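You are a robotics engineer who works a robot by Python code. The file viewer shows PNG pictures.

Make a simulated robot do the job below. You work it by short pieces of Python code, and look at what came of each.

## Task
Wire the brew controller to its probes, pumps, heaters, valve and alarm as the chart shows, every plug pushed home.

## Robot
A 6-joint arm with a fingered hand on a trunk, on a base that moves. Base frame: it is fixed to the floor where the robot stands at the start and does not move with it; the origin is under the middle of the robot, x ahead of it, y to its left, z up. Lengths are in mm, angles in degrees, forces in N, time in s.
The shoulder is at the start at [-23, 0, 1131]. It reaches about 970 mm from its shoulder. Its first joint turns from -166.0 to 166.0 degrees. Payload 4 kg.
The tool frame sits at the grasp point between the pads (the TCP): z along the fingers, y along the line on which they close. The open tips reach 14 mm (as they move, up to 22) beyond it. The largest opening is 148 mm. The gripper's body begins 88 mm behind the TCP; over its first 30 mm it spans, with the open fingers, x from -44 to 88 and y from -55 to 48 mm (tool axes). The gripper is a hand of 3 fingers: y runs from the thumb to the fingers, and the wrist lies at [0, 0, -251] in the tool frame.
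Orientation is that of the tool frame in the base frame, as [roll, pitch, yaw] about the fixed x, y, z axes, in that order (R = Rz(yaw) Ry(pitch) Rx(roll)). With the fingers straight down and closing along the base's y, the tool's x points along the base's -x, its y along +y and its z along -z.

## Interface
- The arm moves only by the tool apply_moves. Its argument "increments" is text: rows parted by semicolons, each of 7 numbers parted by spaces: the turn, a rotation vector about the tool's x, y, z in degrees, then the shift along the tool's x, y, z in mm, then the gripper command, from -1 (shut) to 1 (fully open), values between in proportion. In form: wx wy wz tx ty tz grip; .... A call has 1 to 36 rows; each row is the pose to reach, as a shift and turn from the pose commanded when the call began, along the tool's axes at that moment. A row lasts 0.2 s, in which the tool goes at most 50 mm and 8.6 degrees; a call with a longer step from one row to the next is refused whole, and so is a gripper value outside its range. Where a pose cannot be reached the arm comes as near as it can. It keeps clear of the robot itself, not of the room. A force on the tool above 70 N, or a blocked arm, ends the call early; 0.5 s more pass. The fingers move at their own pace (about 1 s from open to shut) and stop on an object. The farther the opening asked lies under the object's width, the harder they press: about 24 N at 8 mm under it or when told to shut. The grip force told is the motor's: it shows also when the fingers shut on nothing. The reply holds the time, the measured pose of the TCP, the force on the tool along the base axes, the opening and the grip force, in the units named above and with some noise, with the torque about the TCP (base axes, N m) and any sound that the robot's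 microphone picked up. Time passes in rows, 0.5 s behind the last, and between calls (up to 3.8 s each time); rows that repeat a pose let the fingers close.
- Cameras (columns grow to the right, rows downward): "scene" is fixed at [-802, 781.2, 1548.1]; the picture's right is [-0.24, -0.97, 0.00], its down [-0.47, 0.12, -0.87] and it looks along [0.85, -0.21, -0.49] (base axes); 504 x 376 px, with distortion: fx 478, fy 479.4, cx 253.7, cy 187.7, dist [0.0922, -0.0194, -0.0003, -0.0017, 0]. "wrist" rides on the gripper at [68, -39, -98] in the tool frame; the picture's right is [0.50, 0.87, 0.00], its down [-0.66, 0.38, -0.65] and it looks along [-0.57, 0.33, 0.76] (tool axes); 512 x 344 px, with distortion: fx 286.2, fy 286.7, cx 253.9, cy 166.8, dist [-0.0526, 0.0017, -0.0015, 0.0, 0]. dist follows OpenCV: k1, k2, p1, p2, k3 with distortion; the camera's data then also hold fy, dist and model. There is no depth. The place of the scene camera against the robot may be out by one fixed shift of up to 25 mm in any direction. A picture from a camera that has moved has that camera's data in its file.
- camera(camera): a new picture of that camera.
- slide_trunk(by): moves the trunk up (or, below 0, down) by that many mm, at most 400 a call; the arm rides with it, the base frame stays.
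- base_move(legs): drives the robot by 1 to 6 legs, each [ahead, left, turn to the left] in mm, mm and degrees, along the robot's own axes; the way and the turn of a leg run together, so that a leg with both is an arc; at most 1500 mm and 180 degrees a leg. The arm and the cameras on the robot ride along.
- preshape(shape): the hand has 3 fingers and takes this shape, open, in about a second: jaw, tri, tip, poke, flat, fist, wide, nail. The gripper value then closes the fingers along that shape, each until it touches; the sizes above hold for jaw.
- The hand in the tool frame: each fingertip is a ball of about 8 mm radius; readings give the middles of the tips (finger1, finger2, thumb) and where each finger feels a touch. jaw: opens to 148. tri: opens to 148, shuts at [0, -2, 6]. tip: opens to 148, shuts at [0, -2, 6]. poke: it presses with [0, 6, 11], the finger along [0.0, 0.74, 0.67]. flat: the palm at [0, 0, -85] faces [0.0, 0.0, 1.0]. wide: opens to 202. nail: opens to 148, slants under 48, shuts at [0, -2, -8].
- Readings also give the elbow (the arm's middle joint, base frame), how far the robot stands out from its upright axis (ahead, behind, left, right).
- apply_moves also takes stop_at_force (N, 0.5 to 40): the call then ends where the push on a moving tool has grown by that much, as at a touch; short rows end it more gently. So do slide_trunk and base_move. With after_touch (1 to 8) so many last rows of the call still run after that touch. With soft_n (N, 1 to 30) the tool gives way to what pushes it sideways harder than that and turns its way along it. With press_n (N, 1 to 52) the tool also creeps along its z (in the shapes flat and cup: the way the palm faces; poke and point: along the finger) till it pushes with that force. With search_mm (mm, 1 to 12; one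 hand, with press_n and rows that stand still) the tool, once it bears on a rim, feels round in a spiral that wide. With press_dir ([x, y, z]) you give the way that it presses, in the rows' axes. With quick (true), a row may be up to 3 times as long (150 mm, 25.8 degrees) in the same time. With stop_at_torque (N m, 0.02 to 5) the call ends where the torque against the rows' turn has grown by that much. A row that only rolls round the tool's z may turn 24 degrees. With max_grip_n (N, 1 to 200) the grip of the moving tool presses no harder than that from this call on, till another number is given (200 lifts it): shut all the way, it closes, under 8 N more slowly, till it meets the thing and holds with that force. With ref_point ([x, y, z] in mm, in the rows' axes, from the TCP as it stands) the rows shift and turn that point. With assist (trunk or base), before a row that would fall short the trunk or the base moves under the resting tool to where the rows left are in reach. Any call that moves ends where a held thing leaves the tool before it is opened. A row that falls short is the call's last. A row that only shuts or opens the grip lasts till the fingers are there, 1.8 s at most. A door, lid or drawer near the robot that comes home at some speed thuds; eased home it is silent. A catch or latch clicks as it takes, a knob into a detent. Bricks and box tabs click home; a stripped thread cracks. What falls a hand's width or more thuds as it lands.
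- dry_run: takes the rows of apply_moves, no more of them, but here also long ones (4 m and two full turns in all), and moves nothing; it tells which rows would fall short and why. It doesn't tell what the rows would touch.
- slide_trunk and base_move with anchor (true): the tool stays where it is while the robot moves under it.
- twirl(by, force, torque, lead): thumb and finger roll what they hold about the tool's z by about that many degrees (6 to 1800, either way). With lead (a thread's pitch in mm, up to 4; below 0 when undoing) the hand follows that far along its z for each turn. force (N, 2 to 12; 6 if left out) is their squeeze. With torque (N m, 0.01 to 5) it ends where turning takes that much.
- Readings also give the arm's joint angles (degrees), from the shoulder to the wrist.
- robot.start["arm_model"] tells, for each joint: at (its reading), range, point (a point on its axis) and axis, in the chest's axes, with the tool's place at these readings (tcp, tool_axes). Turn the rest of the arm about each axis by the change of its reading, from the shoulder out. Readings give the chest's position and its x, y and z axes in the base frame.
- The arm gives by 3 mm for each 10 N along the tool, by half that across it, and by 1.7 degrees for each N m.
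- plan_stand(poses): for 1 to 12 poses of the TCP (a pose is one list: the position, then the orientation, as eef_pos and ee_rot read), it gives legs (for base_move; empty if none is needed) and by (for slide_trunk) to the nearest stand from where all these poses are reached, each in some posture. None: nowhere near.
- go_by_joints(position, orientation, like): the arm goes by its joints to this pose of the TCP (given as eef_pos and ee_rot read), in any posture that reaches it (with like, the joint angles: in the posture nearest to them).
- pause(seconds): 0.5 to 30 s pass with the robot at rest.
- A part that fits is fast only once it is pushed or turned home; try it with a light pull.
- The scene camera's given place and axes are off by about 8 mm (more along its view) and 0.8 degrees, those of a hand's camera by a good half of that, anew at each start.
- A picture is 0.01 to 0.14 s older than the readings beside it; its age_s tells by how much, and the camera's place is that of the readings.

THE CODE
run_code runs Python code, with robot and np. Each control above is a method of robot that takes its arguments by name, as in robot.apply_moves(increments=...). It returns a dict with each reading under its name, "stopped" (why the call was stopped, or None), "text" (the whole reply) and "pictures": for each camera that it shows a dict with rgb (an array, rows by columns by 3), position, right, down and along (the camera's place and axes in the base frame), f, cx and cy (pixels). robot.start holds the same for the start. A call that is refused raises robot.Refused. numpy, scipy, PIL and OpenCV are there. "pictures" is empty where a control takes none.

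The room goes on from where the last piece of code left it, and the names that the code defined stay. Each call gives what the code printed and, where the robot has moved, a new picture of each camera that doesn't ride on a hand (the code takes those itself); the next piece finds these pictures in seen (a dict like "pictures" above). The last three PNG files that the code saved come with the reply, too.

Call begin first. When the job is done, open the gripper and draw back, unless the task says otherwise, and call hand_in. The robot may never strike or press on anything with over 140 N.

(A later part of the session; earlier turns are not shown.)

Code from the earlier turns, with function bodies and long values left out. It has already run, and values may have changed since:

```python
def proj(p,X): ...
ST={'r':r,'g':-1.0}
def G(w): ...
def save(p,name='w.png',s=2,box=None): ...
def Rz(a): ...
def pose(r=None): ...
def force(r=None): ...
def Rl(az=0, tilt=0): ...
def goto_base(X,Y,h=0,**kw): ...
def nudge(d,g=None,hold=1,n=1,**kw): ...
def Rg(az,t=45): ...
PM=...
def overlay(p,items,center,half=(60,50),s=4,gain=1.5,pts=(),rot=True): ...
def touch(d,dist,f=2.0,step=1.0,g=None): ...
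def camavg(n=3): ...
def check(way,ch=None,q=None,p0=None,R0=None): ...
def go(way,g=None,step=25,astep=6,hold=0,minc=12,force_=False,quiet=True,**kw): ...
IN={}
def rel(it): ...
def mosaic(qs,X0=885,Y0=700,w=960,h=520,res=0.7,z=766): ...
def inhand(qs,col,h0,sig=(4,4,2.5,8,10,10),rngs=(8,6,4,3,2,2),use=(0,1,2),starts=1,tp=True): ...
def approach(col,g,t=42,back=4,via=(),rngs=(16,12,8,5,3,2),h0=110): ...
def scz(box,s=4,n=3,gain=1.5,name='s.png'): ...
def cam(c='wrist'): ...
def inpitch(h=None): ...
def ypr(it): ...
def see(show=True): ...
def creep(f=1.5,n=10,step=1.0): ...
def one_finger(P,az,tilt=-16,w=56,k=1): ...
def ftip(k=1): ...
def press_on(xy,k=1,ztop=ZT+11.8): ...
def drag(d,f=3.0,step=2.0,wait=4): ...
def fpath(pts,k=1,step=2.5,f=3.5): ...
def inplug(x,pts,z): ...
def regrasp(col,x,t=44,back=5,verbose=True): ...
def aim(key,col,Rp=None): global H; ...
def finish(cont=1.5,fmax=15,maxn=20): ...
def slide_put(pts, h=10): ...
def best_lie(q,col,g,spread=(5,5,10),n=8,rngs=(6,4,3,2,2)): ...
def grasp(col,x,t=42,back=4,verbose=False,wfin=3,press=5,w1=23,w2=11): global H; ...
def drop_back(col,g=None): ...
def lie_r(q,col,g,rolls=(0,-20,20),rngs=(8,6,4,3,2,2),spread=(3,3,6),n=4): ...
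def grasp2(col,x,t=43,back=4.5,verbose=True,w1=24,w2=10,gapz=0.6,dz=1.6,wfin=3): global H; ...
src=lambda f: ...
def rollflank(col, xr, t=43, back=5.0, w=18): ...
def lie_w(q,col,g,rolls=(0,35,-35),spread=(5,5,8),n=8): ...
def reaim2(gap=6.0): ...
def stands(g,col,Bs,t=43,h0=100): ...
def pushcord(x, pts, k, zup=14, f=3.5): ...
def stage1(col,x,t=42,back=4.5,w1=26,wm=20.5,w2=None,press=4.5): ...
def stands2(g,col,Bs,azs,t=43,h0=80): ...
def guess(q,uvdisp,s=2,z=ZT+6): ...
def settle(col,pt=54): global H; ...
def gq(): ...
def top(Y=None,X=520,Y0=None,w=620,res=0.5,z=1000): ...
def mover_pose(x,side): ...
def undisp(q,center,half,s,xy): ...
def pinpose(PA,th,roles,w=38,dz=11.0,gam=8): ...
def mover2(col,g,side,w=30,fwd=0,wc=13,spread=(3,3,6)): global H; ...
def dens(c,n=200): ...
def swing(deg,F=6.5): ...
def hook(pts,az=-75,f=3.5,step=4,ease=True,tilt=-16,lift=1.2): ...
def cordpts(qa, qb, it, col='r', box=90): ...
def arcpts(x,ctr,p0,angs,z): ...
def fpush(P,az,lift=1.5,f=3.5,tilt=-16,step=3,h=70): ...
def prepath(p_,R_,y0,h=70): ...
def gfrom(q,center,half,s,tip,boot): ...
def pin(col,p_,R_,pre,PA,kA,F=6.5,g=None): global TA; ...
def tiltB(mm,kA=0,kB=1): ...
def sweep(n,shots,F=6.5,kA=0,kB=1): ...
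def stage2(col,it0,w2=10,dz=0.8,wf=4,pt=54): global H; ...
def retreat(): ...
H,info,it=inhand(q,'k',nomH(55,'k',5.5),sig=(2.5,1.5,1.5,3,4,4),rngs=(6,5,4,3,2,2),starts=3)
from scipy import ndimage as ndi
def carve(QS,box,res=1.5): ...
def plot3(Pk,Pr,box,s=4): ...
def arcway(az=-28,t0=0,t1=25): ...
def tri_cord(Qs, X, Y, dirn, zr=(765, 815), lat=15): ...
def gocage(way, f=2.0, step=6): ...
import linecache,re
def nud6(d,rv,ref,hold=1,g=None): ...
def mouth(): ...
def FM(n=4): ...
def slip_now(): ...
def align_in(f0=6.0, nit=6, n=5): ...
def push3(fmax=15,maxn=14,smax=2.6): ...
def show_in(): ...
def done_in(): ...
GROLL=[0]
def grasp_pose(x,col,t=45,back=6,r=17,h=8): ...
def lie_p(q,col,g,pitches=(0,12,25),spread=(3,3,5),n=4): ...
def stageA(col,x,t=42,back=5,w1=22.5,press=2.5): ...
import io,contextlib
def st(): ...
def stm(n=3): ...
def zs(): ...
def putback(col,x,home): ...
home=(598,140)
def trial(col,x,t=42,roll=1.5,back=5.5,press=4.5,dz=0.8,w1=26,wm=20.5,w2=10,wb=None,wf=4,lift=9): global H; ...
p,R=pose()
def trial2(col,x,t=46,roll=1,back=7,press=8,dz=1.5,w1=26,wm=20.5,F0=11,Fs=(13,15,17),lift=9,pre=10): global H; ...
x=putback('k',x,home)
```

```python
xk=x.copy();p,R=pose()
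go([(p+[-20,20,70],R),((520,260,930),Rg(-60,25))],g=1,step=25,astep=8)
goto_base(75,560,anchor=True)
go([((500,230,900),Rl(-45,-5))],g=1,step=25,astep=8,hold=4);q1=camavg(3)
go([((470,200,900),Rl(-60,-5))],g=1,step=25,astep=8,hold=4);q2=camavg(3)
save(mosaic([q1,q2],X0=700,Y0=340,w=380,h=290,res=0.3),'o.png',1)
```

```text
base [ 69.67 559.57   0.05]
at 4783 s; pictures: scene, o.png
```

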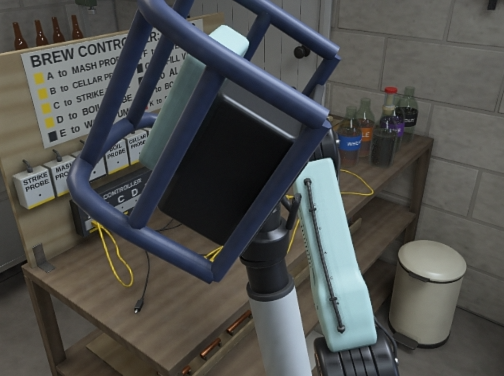

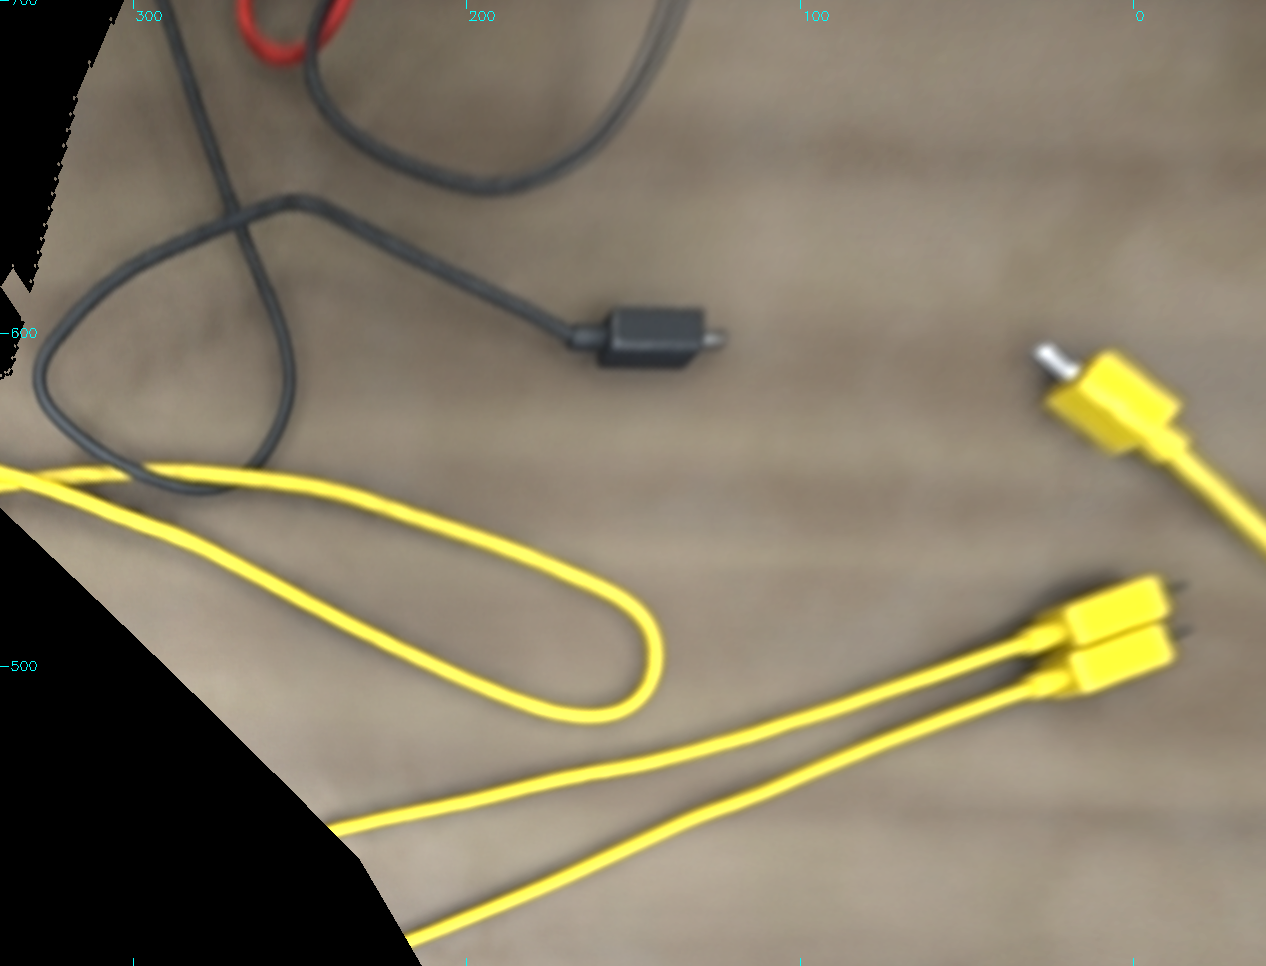

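```python
GROLL[0]=0.5
stands((531,175,-112),'k',[(70,560),(90,600),(90,640)],t=45,h0=30)
stands(xk,'k',[(70,560),(90,600),(90,640)],t=45,h0=30)
def cord_pts(q,X,Y,dirn,col='y',z=763.3,ts=(-20,-10,0,10,20),lat=12):
    a=q['rgb'].astype(float)
    m=((a[...,0]+a[...,1])/2-a[...,2]) if col=='y' else -a.mean(2)
    m=ndi.gaussian_filter(m,1.0);d=np.array([np.cos(np.radians(dirn)),np.sin(np.radians(dirn)),0]);n=np.array([-d[1],d[0],0]);ls=np.arange(-lat,lat,.2);out=[]
    for t in ts:
        P=np.array([X,Y,z])+t*d+ls[:,None]*n;v=ndi.map_coordinates(m,proj(q,P)[:,::-1].T,order=1)
        w=np.clip(v-(v.min()+0.6*(v.max()-v.min())),0,None);out.append(np.r_[(P*w[:,None]).sum(0)/w.sum(),v.max()-v.min()])
    return np.array(out)
print(cord_pts(q1,533,180,-112).round(1),cord_pts(q2,533,180,-112).round(1))
```

```text
(70, 560) {'panel': 186, 'table': 10, 'lim': -3, 'j6': 53, 'err': np.float64(0.2), 'q': array([ 23.,  30.,  83., -46.,  63., 175.])}
(90, 600) {'panel': 186, 'table': 10, 'lim': 0, 'j6': 50, 'err': np.float64(0.2), 'q': array([ 27.,  30.,  84., -47.,  59., 173.])}
(90, 640) {'panel': 186, 'table': 10, 'lim': 3, 'j6': 48, 'err': np.float64(0.2), 'q': array([ 31.,  33.,  79., -46.,  58., 168.])}
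(70, 560) {'panel': 158, 'table': 10, 'lim': 10, 'j6': 44, 'err': np.float64(0.3), 'q': array([ 24.,  32.,  81., -51.,  48., 161.])}
(90, 600) {'panel': 158, 'table': 10, 'lim': 13, 'j6': 41, 'err': np.float64(0.3), 'q': array([ 29.,  32.,  81., -51.,  44., 158.])}
(90, 640) {'panel': 158, 'table': 10, 'lim': 19, 'j6': 40, 'err': np.float64(0.3), 'q': array([ 32.,  35.,  76., -48.,  43., 153.])}
[[540.5 198.5 763.3 102.2]
 [537.2 189.1 763.3 102.4]
 [533.6 179.7 763.3  99. ]
 [529.8 170.5 763.3  99. ]
 [525.8 161.4 763.3  99. ]] [[540.9 198.4 763.3  87.6]
 [537.6 188.9 763.3  96.2]
 [534.  179.6 763.3  95.8]
 [530.1 170.4 763.3  97.7]
 [526.1 161.2 763.3  93.5]]
at 4783 s; pictures: none, as the robot has not moved
```

```python
go([((520,300,930),Rg(-60,25))],g=1,step=30,astep=8)
goto_base(80,640,anchor=True)
x,a=approach('k',xk[:3],t=45,back=5.5,h0=70)
it0=stage1('k',x,t=45,back=5.5,press=5)
nudge([0,0,-1],g=G(9),hold=5,max_grip_n=5);print(stm(2));rel(it0)
p,Rm=pose();H=(Rm.T@(it0[1]-p),Rm.T@it0[2])
nudge([0,0,13],n=6,hold=2);print(stm(2))
a=settle('k',48);save(a,'c.png',1.2)
```

```text
base [ 84.86 641.86  -0.05]
far [ 599.8   142.71 -100.05] 0.68 0.48
near [599.82 142.88 -99.77] 0.69 0.36
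  tips [array([11.6,  0.8, 26. ]), array([ -9.1, -17.4,   2.7]), array([-9.5, 18.7,  3.9])] touch [None, None, array([-6.9, 17.3, -5.8])] F [0.66 0.37 0.3 ] w 26.9 0.1
  tips [array([ 8. ,  0.1, 19.2]), array([ -7. , -15. ,   3.1]), array([-7.7, 12.1,  3.6])] touch [None, array([-8.7, -7.4,  3.4]), array([-5.7,  9.8, -2.2])] F [ 1.12 -1.05  4.27] w 17.3 0.9
[23.97 15.28 15.3   4.85  2.  ]
  tips [array([ 1.5, -1.9, 15.8]), array([ -7.6, -14.5,   4.3]), array([-8.2,  9.4,  3.3])] touch [None, array([-7.9, -9.6,  3. ]), array([-5.8,  7.6,  0.1])] F [2.   0.08 3.68] w 15.3 5.1
[26.12 14.49 14.6   4.95  2.  ]
  try 45 pitch 47.2 [ 0.9  0.8 -0.8 -5.6  2.1  4.1] 0.8 0.16 33
  try 52 pitch 49.6 [ 1.9  0.6  0.2 -3.2 -2.4  2.4] 0.77 0.21 31
  try 58 pitch 51.3 [ 2.7  0.4  0.9 -2.6 -6.7  1.1] 0.76 0.23 30
pitch 47.2
  tips [array([-1.8, -0.6, 15.6]), array([-10.4, -12.6,   3. ]), array([-9.7, 13.5,  4.4])] touch [None, array([-10. ,  -6.4,   3.5]), array([-9.2,  6.7,  4.6])] F [-0.05  0.02  0.12] w 14.6 5.3
at 4809 s; pictures: scene, c.png
```

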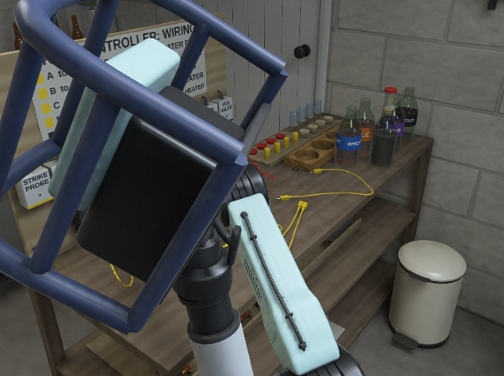

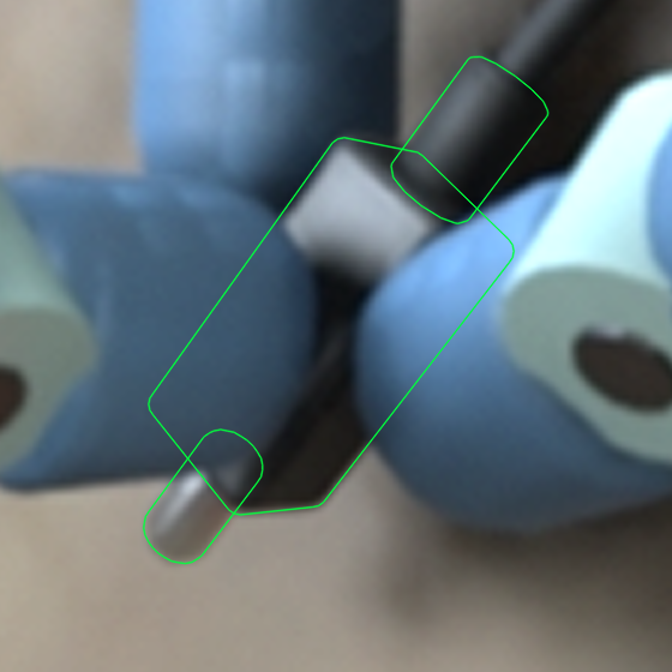

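```python
p,R=pose();Rp=R@H[1];az0=ypr((None,None,Rp))[0];print(az0)
def carry_rel(c,daz):
    p,R=pose();R2=Rz(daz)@R;return (np.array(c,float)-R2@H[0],R2)
w=carry_rel((534.6,180.6,780),-103-az0);print(check([w]))
r=go([w],step=6,astep=3,hold=3,stop_at_force=2.5);print(r['stopped'],stm(2))
q=camavg(3);H,info,it=inhand(q,'k',H,sig=(2,1.5,1.5,5,4,4),rngs=(5,4,3,2,2),starts=2);print(it[1],ypr(it),info['inl'])
cp=cord_pts(q,534,180,-112,ts=(-40,-30,-20,0,10,20,25));print(cp.round(1))
save(overlay(q,[it],it[1],(110,100),4,gain=1.4,pts=list(cp[:,:3])),'c.png',1)
```

```text
-95.7
{'air': 537, 'amber': 665, 'stout': 778, 'pale': 559, 'wheat': 455, 'panel': 165, 'table': 20, 'lim': 6, 'j6': 55, 'err': np.float64(0.0), 'q': array([ 30.,  31.,  80., -47.,  56., 166.])}
None [26.12 14.49 14.6   4.95  2.  ]
[535.17 180.43 779.14] [-102.1    0.5   -6.5] 0.76
[[547.3 217.8 763.3 142.9]
 [537.3 211.  763.3  60.7]
 [535.  201.2 763.3  32.6]
 [527.3 182.7 763.3  35.6]
 [536.2 168.3 763.3  26.2]
 [529.6 160.2 763.3  61.8]
 [526.4 156.1 763.3 116. ]]
at 4813 s; pictures: scene, c.png
```

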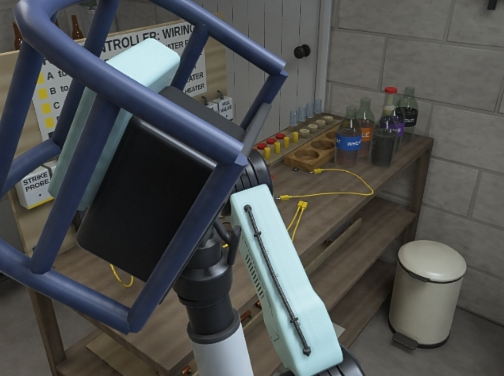

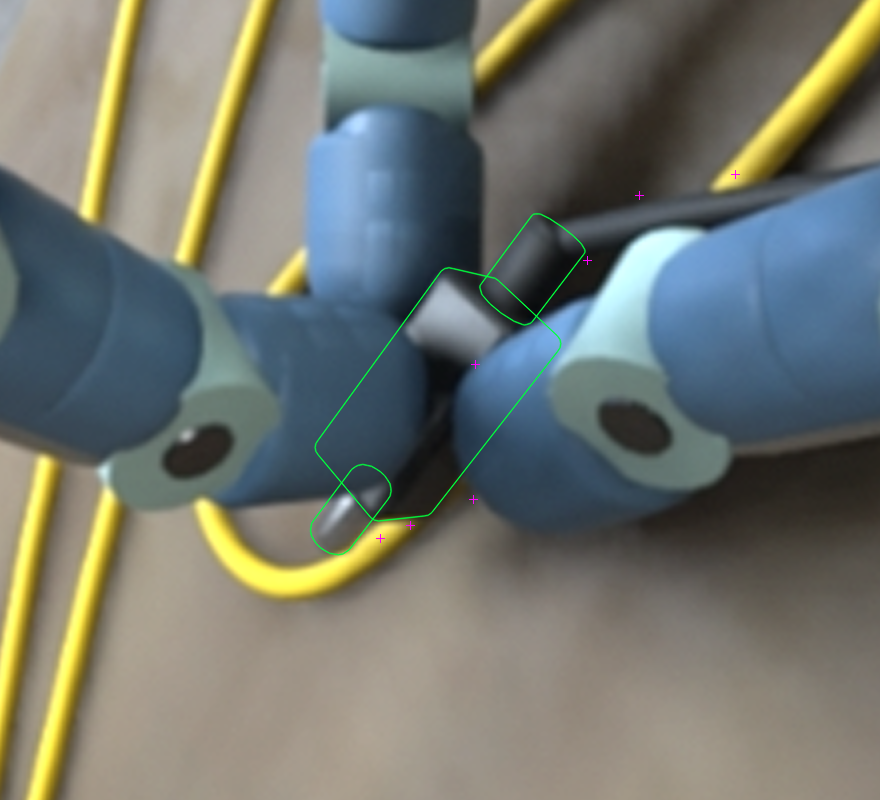

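```python
nudge([1.2,0,0],hold=2)
print(touch([0,0,-1],16,1.5));print(np.round(zs(),1),force(),st())
for i in range(8):
    nudge([0,0,-1.3],hold=2);print(np.round(zs(),1),force(),np.round(st(),1))
    if force()[2]>8 or np.mean(zs()[1:])<2.8: break
q=camavg(3);H2,info,it=inhand(q,'k',H,sig=(2,1.5,3,6,4,4),rngs=(7,5,4,3,2,2),starts=4);print(it[1],ypr(it),info['inl']);rel(it)
save(overlay(q,[it],it[1],(70,70),5,gain=1.4),'c.png',1)
```

```text
True
[17.5  7.5  5.5] [-0.12  0.34  0.8 ] (np.float64(25.721975040808974), np.float64(13.48944031455716), 14.7, 4.5, 2)
[17.5  7.5  5.5] [-0.22 -0.1   0.15] [25.7 13.5 14.7  4.8  2. ]
[17.4  7.4  5.9] [-0.78 -0.74  2.88] [25.1 13.1 14.5  4.8  3. ]
[17.7  7.2  5.6] [-2.31  0.35  4.89] [25.1 14.3 14.   5.   3. ]
[16.2  3.4  3.3] [-2.28  1.31  5.97] [25.9 15.3 12.3  5.2  3. ]
[15.8  2.9  3.3] [-1.02  0.61  7.89] [24.  15.1 12.1  5.   3. ]
[14.9  2.5  2.9] [-1.94  1.23 10.31] [24.  14.5 12.1  4.9  3. ]
[533.67 175.96 761.73] [-104.6    6.7   -3.4] 0.68
  tips [array([-8.2, -1.9, 19.2]), array([-13.9, -13.8,   5.3]), array([-15.1,  10.1,   7. ])] touch [array([-2.3, -2.5, 11.3]), array([-14.7,  -8.5,   5.4]), array([-15.6,   4.2,   5.2])] F [-1.94  1.23 10.31] w 12.1 4.9
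at 4822 s; pictures: scene, c.png
```

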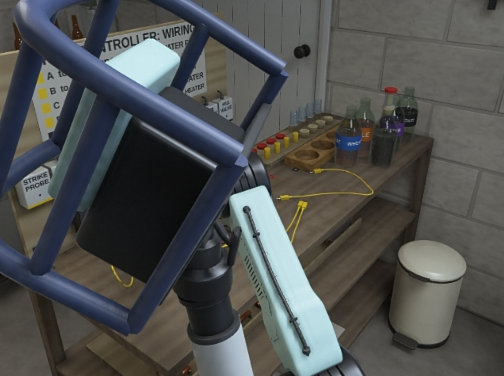

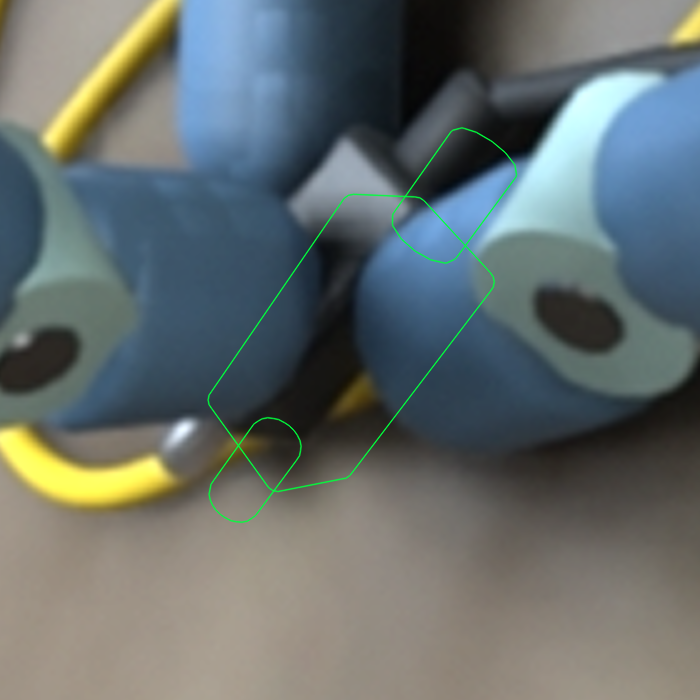

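```python
nudge([0.5,0,1.2],hold=2);print(np.round(zs(),1),force(),np.round(st(),1))
nudge([0,0,0],g=-1,hold=5,max_grip_n=10);print('F10',np.round(zs(),1),force(),stm(2))
nudge([0,0,10],n=6,hold=2);print('up',np.round(zs(),1),force(),stm(3))
def settle2(col,pts=(30,38,46,54),zs_=(-1,),back=6):
    global H
    q=camavg(3);best=None;t=np.array(ST['r']['fingertips']);mid=(t[1]+t[2])/2
    for p_ in pts:
      for z_ in zs_:
        R=Rg(0,p_).T;h0=(mid-R@np.array([-PM[col]['L']/2+back,0,z_]),R)
        h,info,it=inhand(q,col,h0,sig=(3,1.5,2.5,6,4,4),rngs=(7,5,4,3,2,2),starts=3)
        print('  try',p_,z_,'pitch %.1f'%inpitch(h),info['x'].round(1),info['inl'],info['mad'],info['n'])
        s=info['inl']*min(1,info['n']/22)-0.3*info['mad']
        if best is None or s>best[0]: best=(s,h,it)
    s,H,it=best;print('pitch %.1f'%inpitch());rel(it)
    return overlay(q,[it],it[1],(60,60),5,gain=1.5)
save(settle2('k'),'c.png',1.2)
```

```text
[15.   2.6  3. ] [-2.43  1.    9.01] [24.  14.5 12.1  4.9  3. ]
F10 [14.9  4.2  4.6] [-1.83  2.2   8.14] [22.51 13.24 12.5   9.9   3.  ]
up [20.5 10.3  9.2] [ 0.06 -0.08 -0.29] [23.69 11.42 10.97  7.    3.  ]
  try 30 -1 pitch 28.5 [ 0.1  0.2 -1.2  2.2 -1.2  5.4] 0.52 0.52 30
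  try 38 -1 pitch 36.6 [ 2.7 -0.  -2.  -7.3 -1.5  2.7] 0.5 0.48 31
  try 46 -1 pitch 49.2 [ 0.8  1.  -3.6 -3.8  3.2  3.2] 0.72 0.18 32
  try 54 -1 pitch 52.1 [ 1.8  0.8 -2.9 -3.4 -1.9  1.2] 0.73 0.26 28
pitch 49.2
  tips [array([-4.6,  0.5, 12.8]), array([ -8.2, -12.1,   1.7]), array([-9.2, 11.4,  2.8])] touch [array([ 0.1, -4.1,  4.6]), array([-7.9, -6.5,  1.7]), array([-8.9,  6.2,  2.3])] F [ 0.14 -0.16 -0.41] w 11.0 7.3
at 4828 s; pictures: scene, c.png
```

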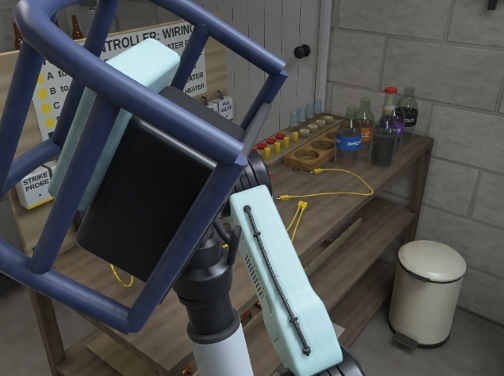

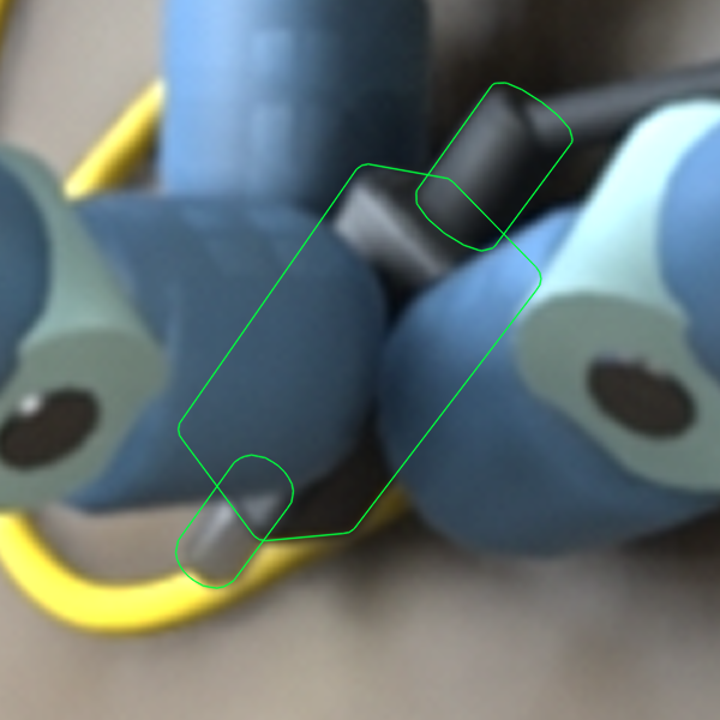

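```python
p,R=pose();az0=ypr((None,None,R@H[1]))[0];c=p+R@H[0];print(c,az0)
nudge([0,0,5],n=2,hold=0)
go([carry_rel((594,146,779),-95-az0)],step=6,astep=3,hold=1,stop_at_force=2.5)
x=putback('k',np.array([594,146,-95.]),(594,143))
def trial3(col,x,t=45,roll=0.5,back=5.5,press=5,dz=1,F0=5,cmd=9,Fs=(7,9,11,13,15,17),lift=11,wm=20.5,cmd2=None):
    global H
    GROLL[0]=roll;dw=(PM[col]['W']-12.3)*1.155;s=[]
    def rec(n,m=1):
        v=stm(m) if m>1 else st();s.append('%s[z %.1f %.1f sep %.1f D %.1f w %.1f F %.1f n%.0f Fz %.0f]'%(n,*zs()[1:],*v,force()[2]));return v
    with contextlib.redirect_stdout(io.StringIO()):
        pg,R=grasp_pose(x,col,t,back,r=17+dw/2,h=9)
        go([(pg+[0,0,16],R)],g=G(38+dw),step=6,astep=3,hold=4,stop_at_force=3)
        xr,info,itr=lie_w(camavg(2),col,x[:3],rolls=(0,),spread=(1.5,1.5,3),n=3)
        if info['inl']<0.65: raise RuntimeError('poor fit')
        x=xr
        it0=stage1(col,x,t=t,back=back,wm=wm,press=press);rec('s1')
        nudge([0,0,-dz],g=G(cmd+dw),hold=5,max_grip_n=F0);rec('c1',2)
        p,Rm=pose();H=(Rm.T@(it0[1]-p),Rm.T@it0[2])
        nudge([0,0,lift],n=6,hold=2);v=rec('up',2)
        for F_ in Fs:
            if v[1]<9.3 or v[0]<22.2+dw*.8 or v[4]<1.5: break
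            nudge([0,0,0.3],g=G(cmd2+dw) if cmd2 is not None else None,hold=3,max_grip_n=F_);v=rec('F%g'%F_,2)
            if v[3]<F_-2: break
    sep,D,w,F,n=v
    good=bool(sep>=21.7+dw*0.8 and D>=8.7 and F>13 and n>1.5);IN['good']=good
    print('t%g roll%g back%g press%g F0 %g fit%.2f'%(t,roll,back,press,F0,info['inl']),'->','GOOD' if good else 'weak');print('    ','\n     '.join(s))
    return good,x
good,x=trial3('k',x)
if ST['r'].get('touch'): save(settle2('k',pts=(44,50,56),zs_=(3,),back=5),'c.png',1.2)
```

```text
[534.61 180.39 774.39] -103.6
   lies [ 606.6  160.3 -100.7] 0.9
t45 roll0.5 back5.5 press5 F0 5 fit0.80 -> weak
     s1[z 1.0 2.2 sep 31.7 D 27.2 w 20.5 F 0.2 n1 Fz 5]
     c1[z 2.8 3.3 sep 17.5 D 14.0 w 5.4 F 0.2 n3 Fz 2]
     up[z 8.2 8.5 sep 22.9 D 18.7 w 8.6 F 0.1 n0 Fz -0]
at 4855 s; pictures: scene
```

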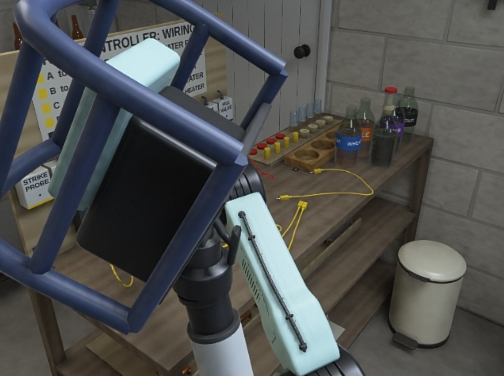

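```python
nudge([0,0,30],n=3,g=G(70),hold=5)
q=camavg(3);save(overlay(q,[],q['tcp'],(170,140),3,gain=1.4,pts=[np.r_[x[:2],767]]),'c.png',1);print(x)
```

```text
[607.25 164.19 -97.15 -25.36]
at 4857 s; pictures: scene, c.png
```

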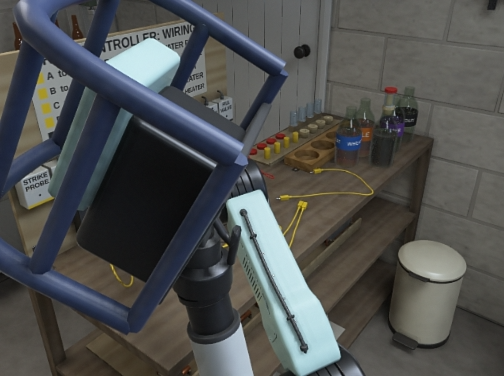

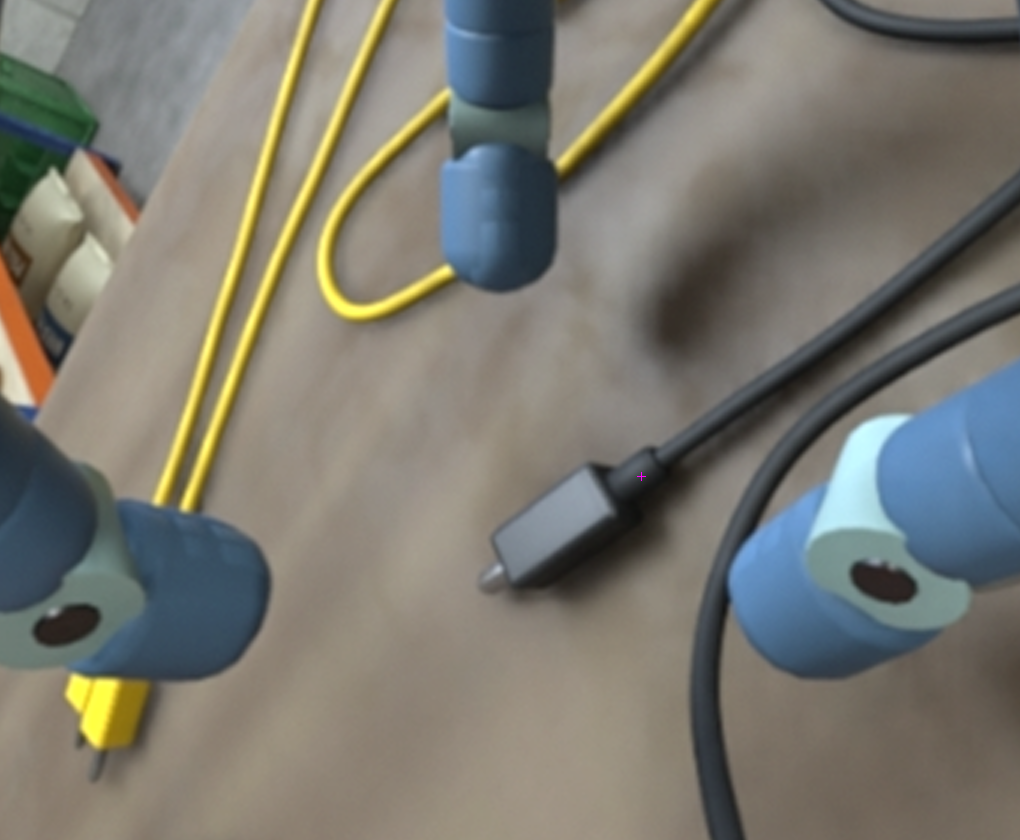

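```python
x,info,it=lie_w(q,'k',(603,143,-108),rolls=(0,),spread=(4,4,5),n=8)
a0=overlay(q,[it],it[1],(60,60),5,gain=1.5)
if info['inl']>0.85:
    good,x=trial3('k',x)
    if ST['r'].get('touch'): a0=np.hstack([a0,settle2('k',pts=(44,50,56),zs_=(3,),back=5)])
save(a0,'c.png',1.1)
```

```text
lie [ 601.1  146.4 -108.     1.1] 1.0 0.07 60
t45 roll0.5 back5.5 press5 F0 5 fit0.71 -> weak
     s1[z 2.5 3.4 sep 31.4 D 26.3 w 19.9 F 0.1 n1 Fz 6]
     c1[z 4.9 2.5 sep 25.1 D 13.2 w 11.7 F 5.2 n3 Fz 5]
     up[z 12.1 10.8 sep 25.7 D 16.4 w 7.5 F 0.7 n2 Fz 0]
     F7[z 12.1 10.8 sep 25.7 D 16.6 w 7.4 F 0.7 n2 Fz 1]
  try 44 3 pitch 45.9 [-0.2  1.1 -2.7 -2.8  1.9  0.2] 0.58 0.28 32
  try 50 3 pitch 50.7 [ 0.5  0.3 -1.1 -4.   0.8  3.9] 0.64 0.14 32
  try 56 3 pitch 52.4 [ 1.2  0.3 -0.2 -1.9 -3.6  2.7] 0.61 0.14 28
pitch 50.7
  tips [array([-0.1, -0.2, 17.7]), array([ -9.8, -11.9,   3.7]), array([-8.8, 13.8,  4. ])] touch [None, array([-9.4, -5.4,  3.2]), array([-8.7,  6.7,  4.3])] F [0.86 0.21 0.52] w 7.4 0.4
at 4877 s; pictures: scene, c.png
```

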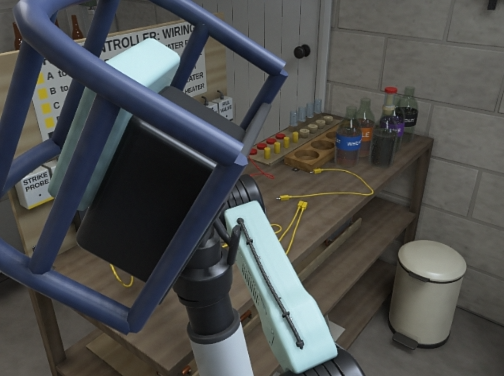

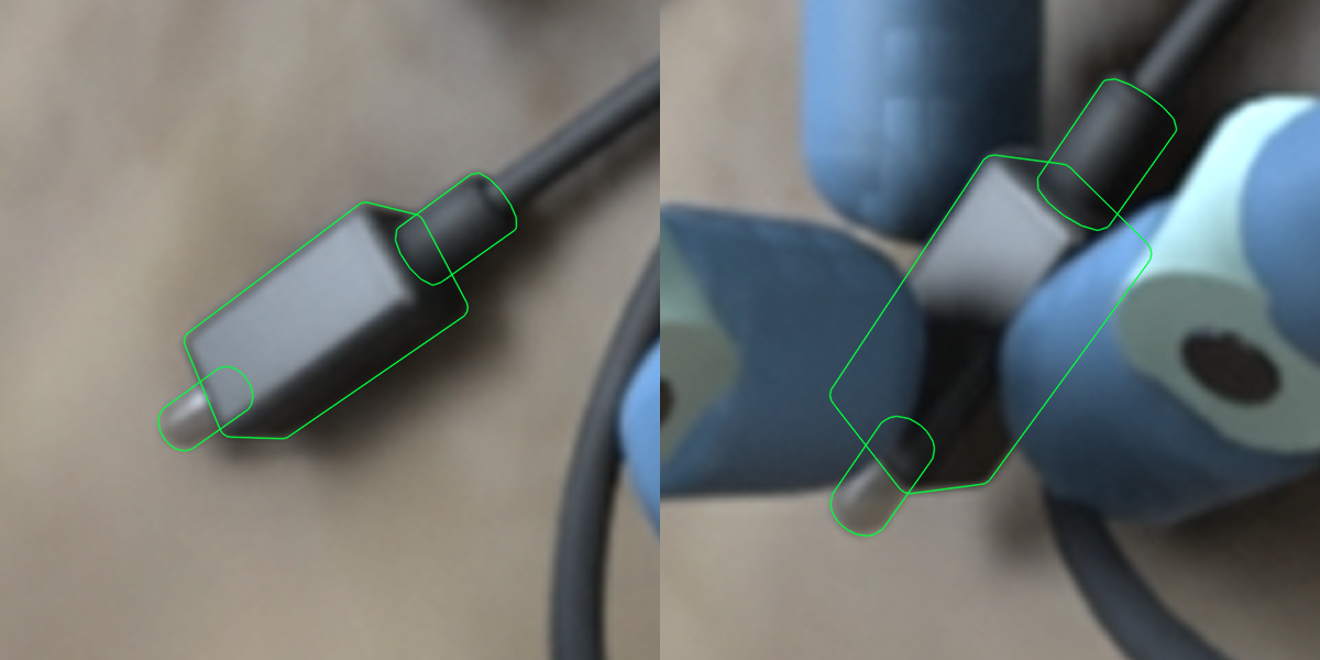

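```python
nudge([-12,0,3],n=4,hold=1);q=camavg(2);a0=overlay(q,[],q['tcp'],(130,120),2,gain=1.5)
p,R=pose();az0=ypr((None,None,R@H[1]))[0];c=p+R@H[0];print(c,az0,st())
go([carry_rel((574,140,776),-100-az0)],step=4,astep=3,hold=1,stop_at_force=2.5)
q=camavg(2);a1=overlay(q,[],q['tcp'],(130,120),2,gain=1.5)
def putdown(col):
    p,R=pose();az0=ypr((None,None,R@H[1]))[0];c=p+R@H[0];dw=(PM[col]['W']-12.3)*1.155
    touch([0,0,-1],24,1.5);nudge([0,0,1],g=G(27+dw),hold=4,max_grip_n=200);nudge([0,0,22],n=3,g=G(36+dw),hold=1);nudge([0,0,6],g=G(66),hold=4)
    q=camavg(3);x,info,it=lie_w(q,col,(c[0],c[1],az0),rolls=(0,),spread=(3,3,5),n=8)
    return x,info,overlay(q,[it],it[1],(130,120),2,gain=1.5)
x,info,a2=putdown('k');save(np.hstack([a0,a1,a2]),'c.png',1)
```

```text
[589.33 145.04 778.73] -103.7 (np.float64(27.00259246813165), np.float64(16.630243533995525), 7.5, 0.2, 2)
STOPPED: stopped in row 3: the force on the tool changed by as much as was asked; the commanded pose now lies on the row's line, as far along as the tool got
lie [ 592.1  151.9 -112.4  -17.9] 0.81 0.09 54
at 4884 s; pictures: scene, c.png
```

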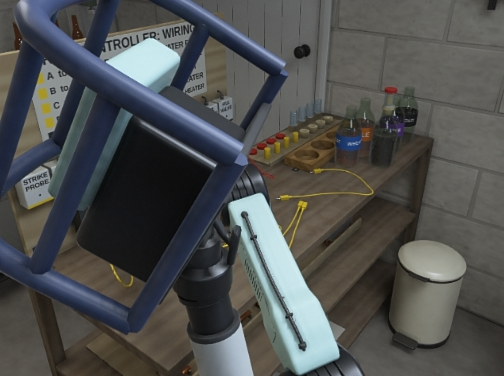

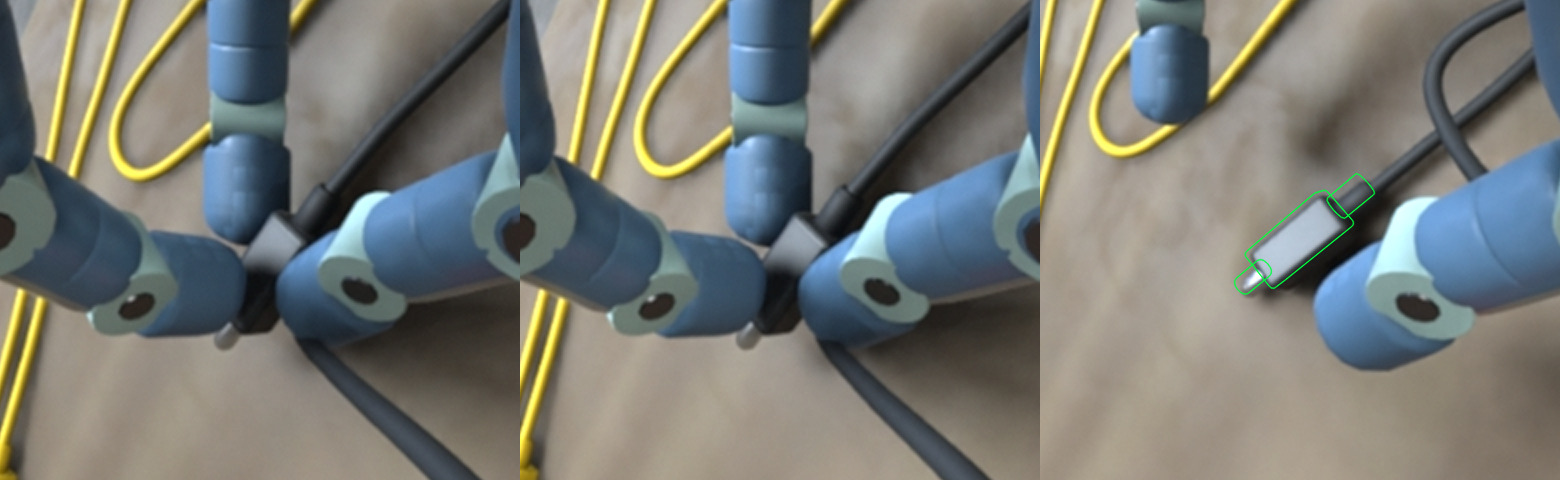

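```python
q=camavg(2);print(force(),pose()[0],[ftip(k).round() for k in range(3)])
save(np.clip(q['rgb'][::-1,::-1]*1.5,0,255).astype(np.uint8),'c.png',2.6)
```

```text
[0.04 0.05 0.3 ] [588.98 151.54 820.2 ] [array([580., 120., 845.]), array([558., 171., 802.]), array([627., 151., 802.])]
at 4884 s; pictures: c.png
```

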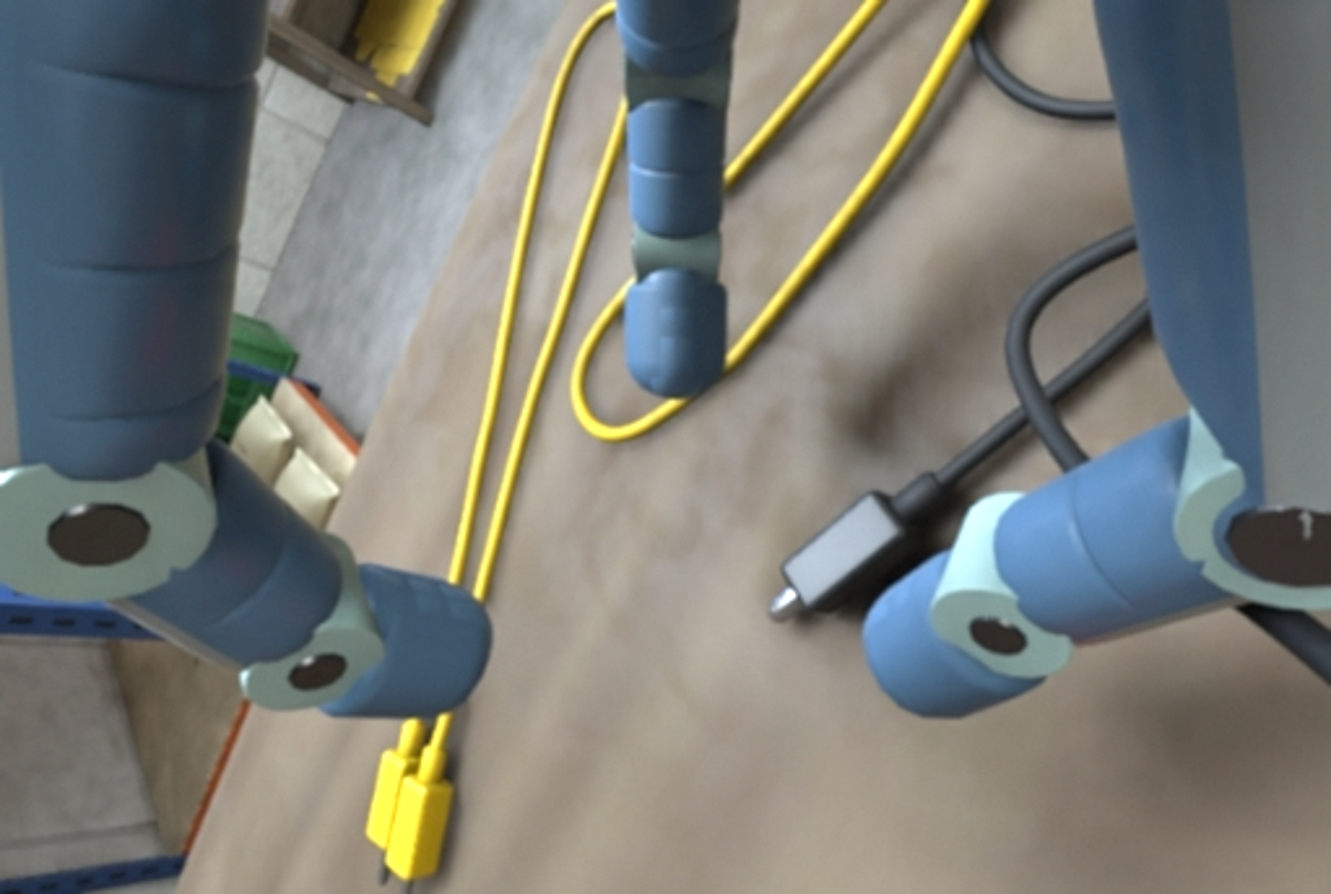

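```python
p,R=pose()
r=go([(p+[22,12,8],R),(p+[30,25,60],R)],step=6,hold=1,stop_at_force=1.5);print(r['stopped'],force())
q=camavg(2);a=np.clip(q['rgb'][::-1,::-1]*1.5,0,255).astype(np.uint8);save(a,'c.png',2)
```

```text
None [-0.43  1.09 -0.1 ]
at 4888 s; pictures: scene, c.png
```

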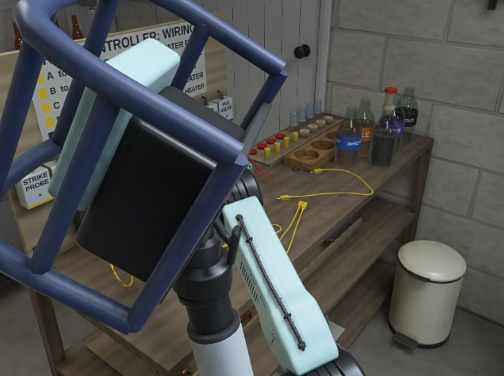

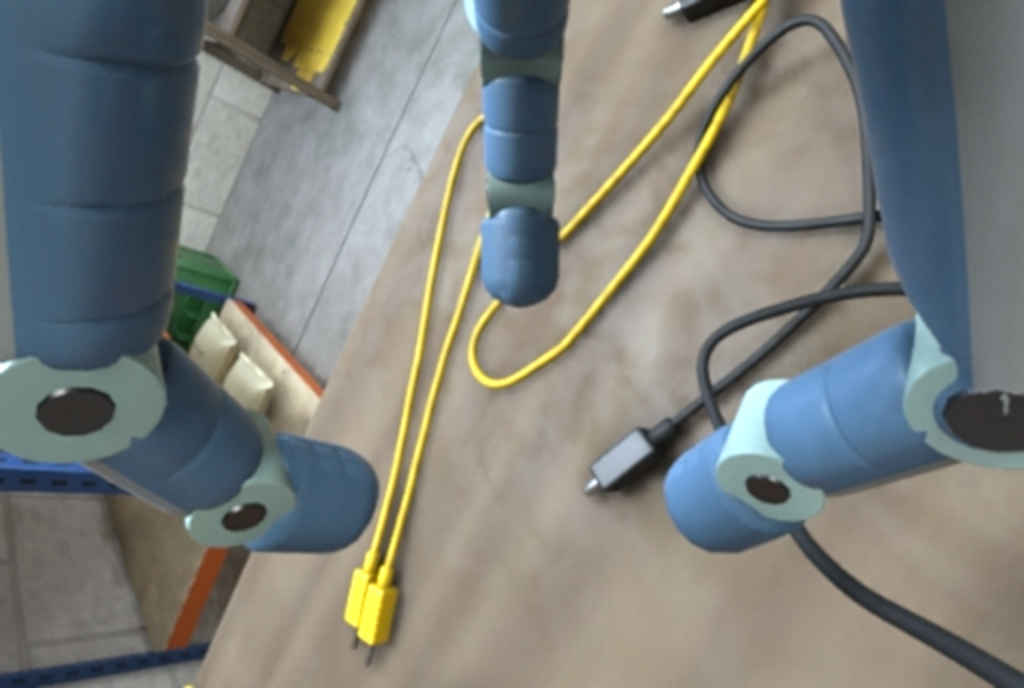

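```python
p,R=pose()
go([(p+[-40,60,70],R),((520,380,980),Rg(-50,20))],g=1,step=30,astep=8)
go([((520,500,980),Rl(0,0))],g=1,step=35,astep=8)
goto_base(100,270)
QS=[]
for P_,az,tl in (((560,200,900),-25,0),((540,150,900),0,-3),((560,80,890),35,8),((500,170,850),0,18),((480,230,900),0,-3)):
    go([(P_,Rl(az,tl))],g=1,step=30,hold=4,stop_at_force=2);QS.append(camavg(2))
Pk,Pr=carve(QS,((540,780),(80,340),(761,880)))
save(plot3(Pk,Pr,((540,780),(80,340),(755,880)),s=3),'c.png',1)
save(mosaic([QS[1],QS[4]],X0=780,Y0=360,w=380,h=340,res=0.35),'o.png',1)
scz((150,130,310,300),s=6,n=4,gain=1.7)
```

```text
base [ 97.69 269.5    0.05]
at 4922 s; pictures: scene, c.png, o.png, s.png
```

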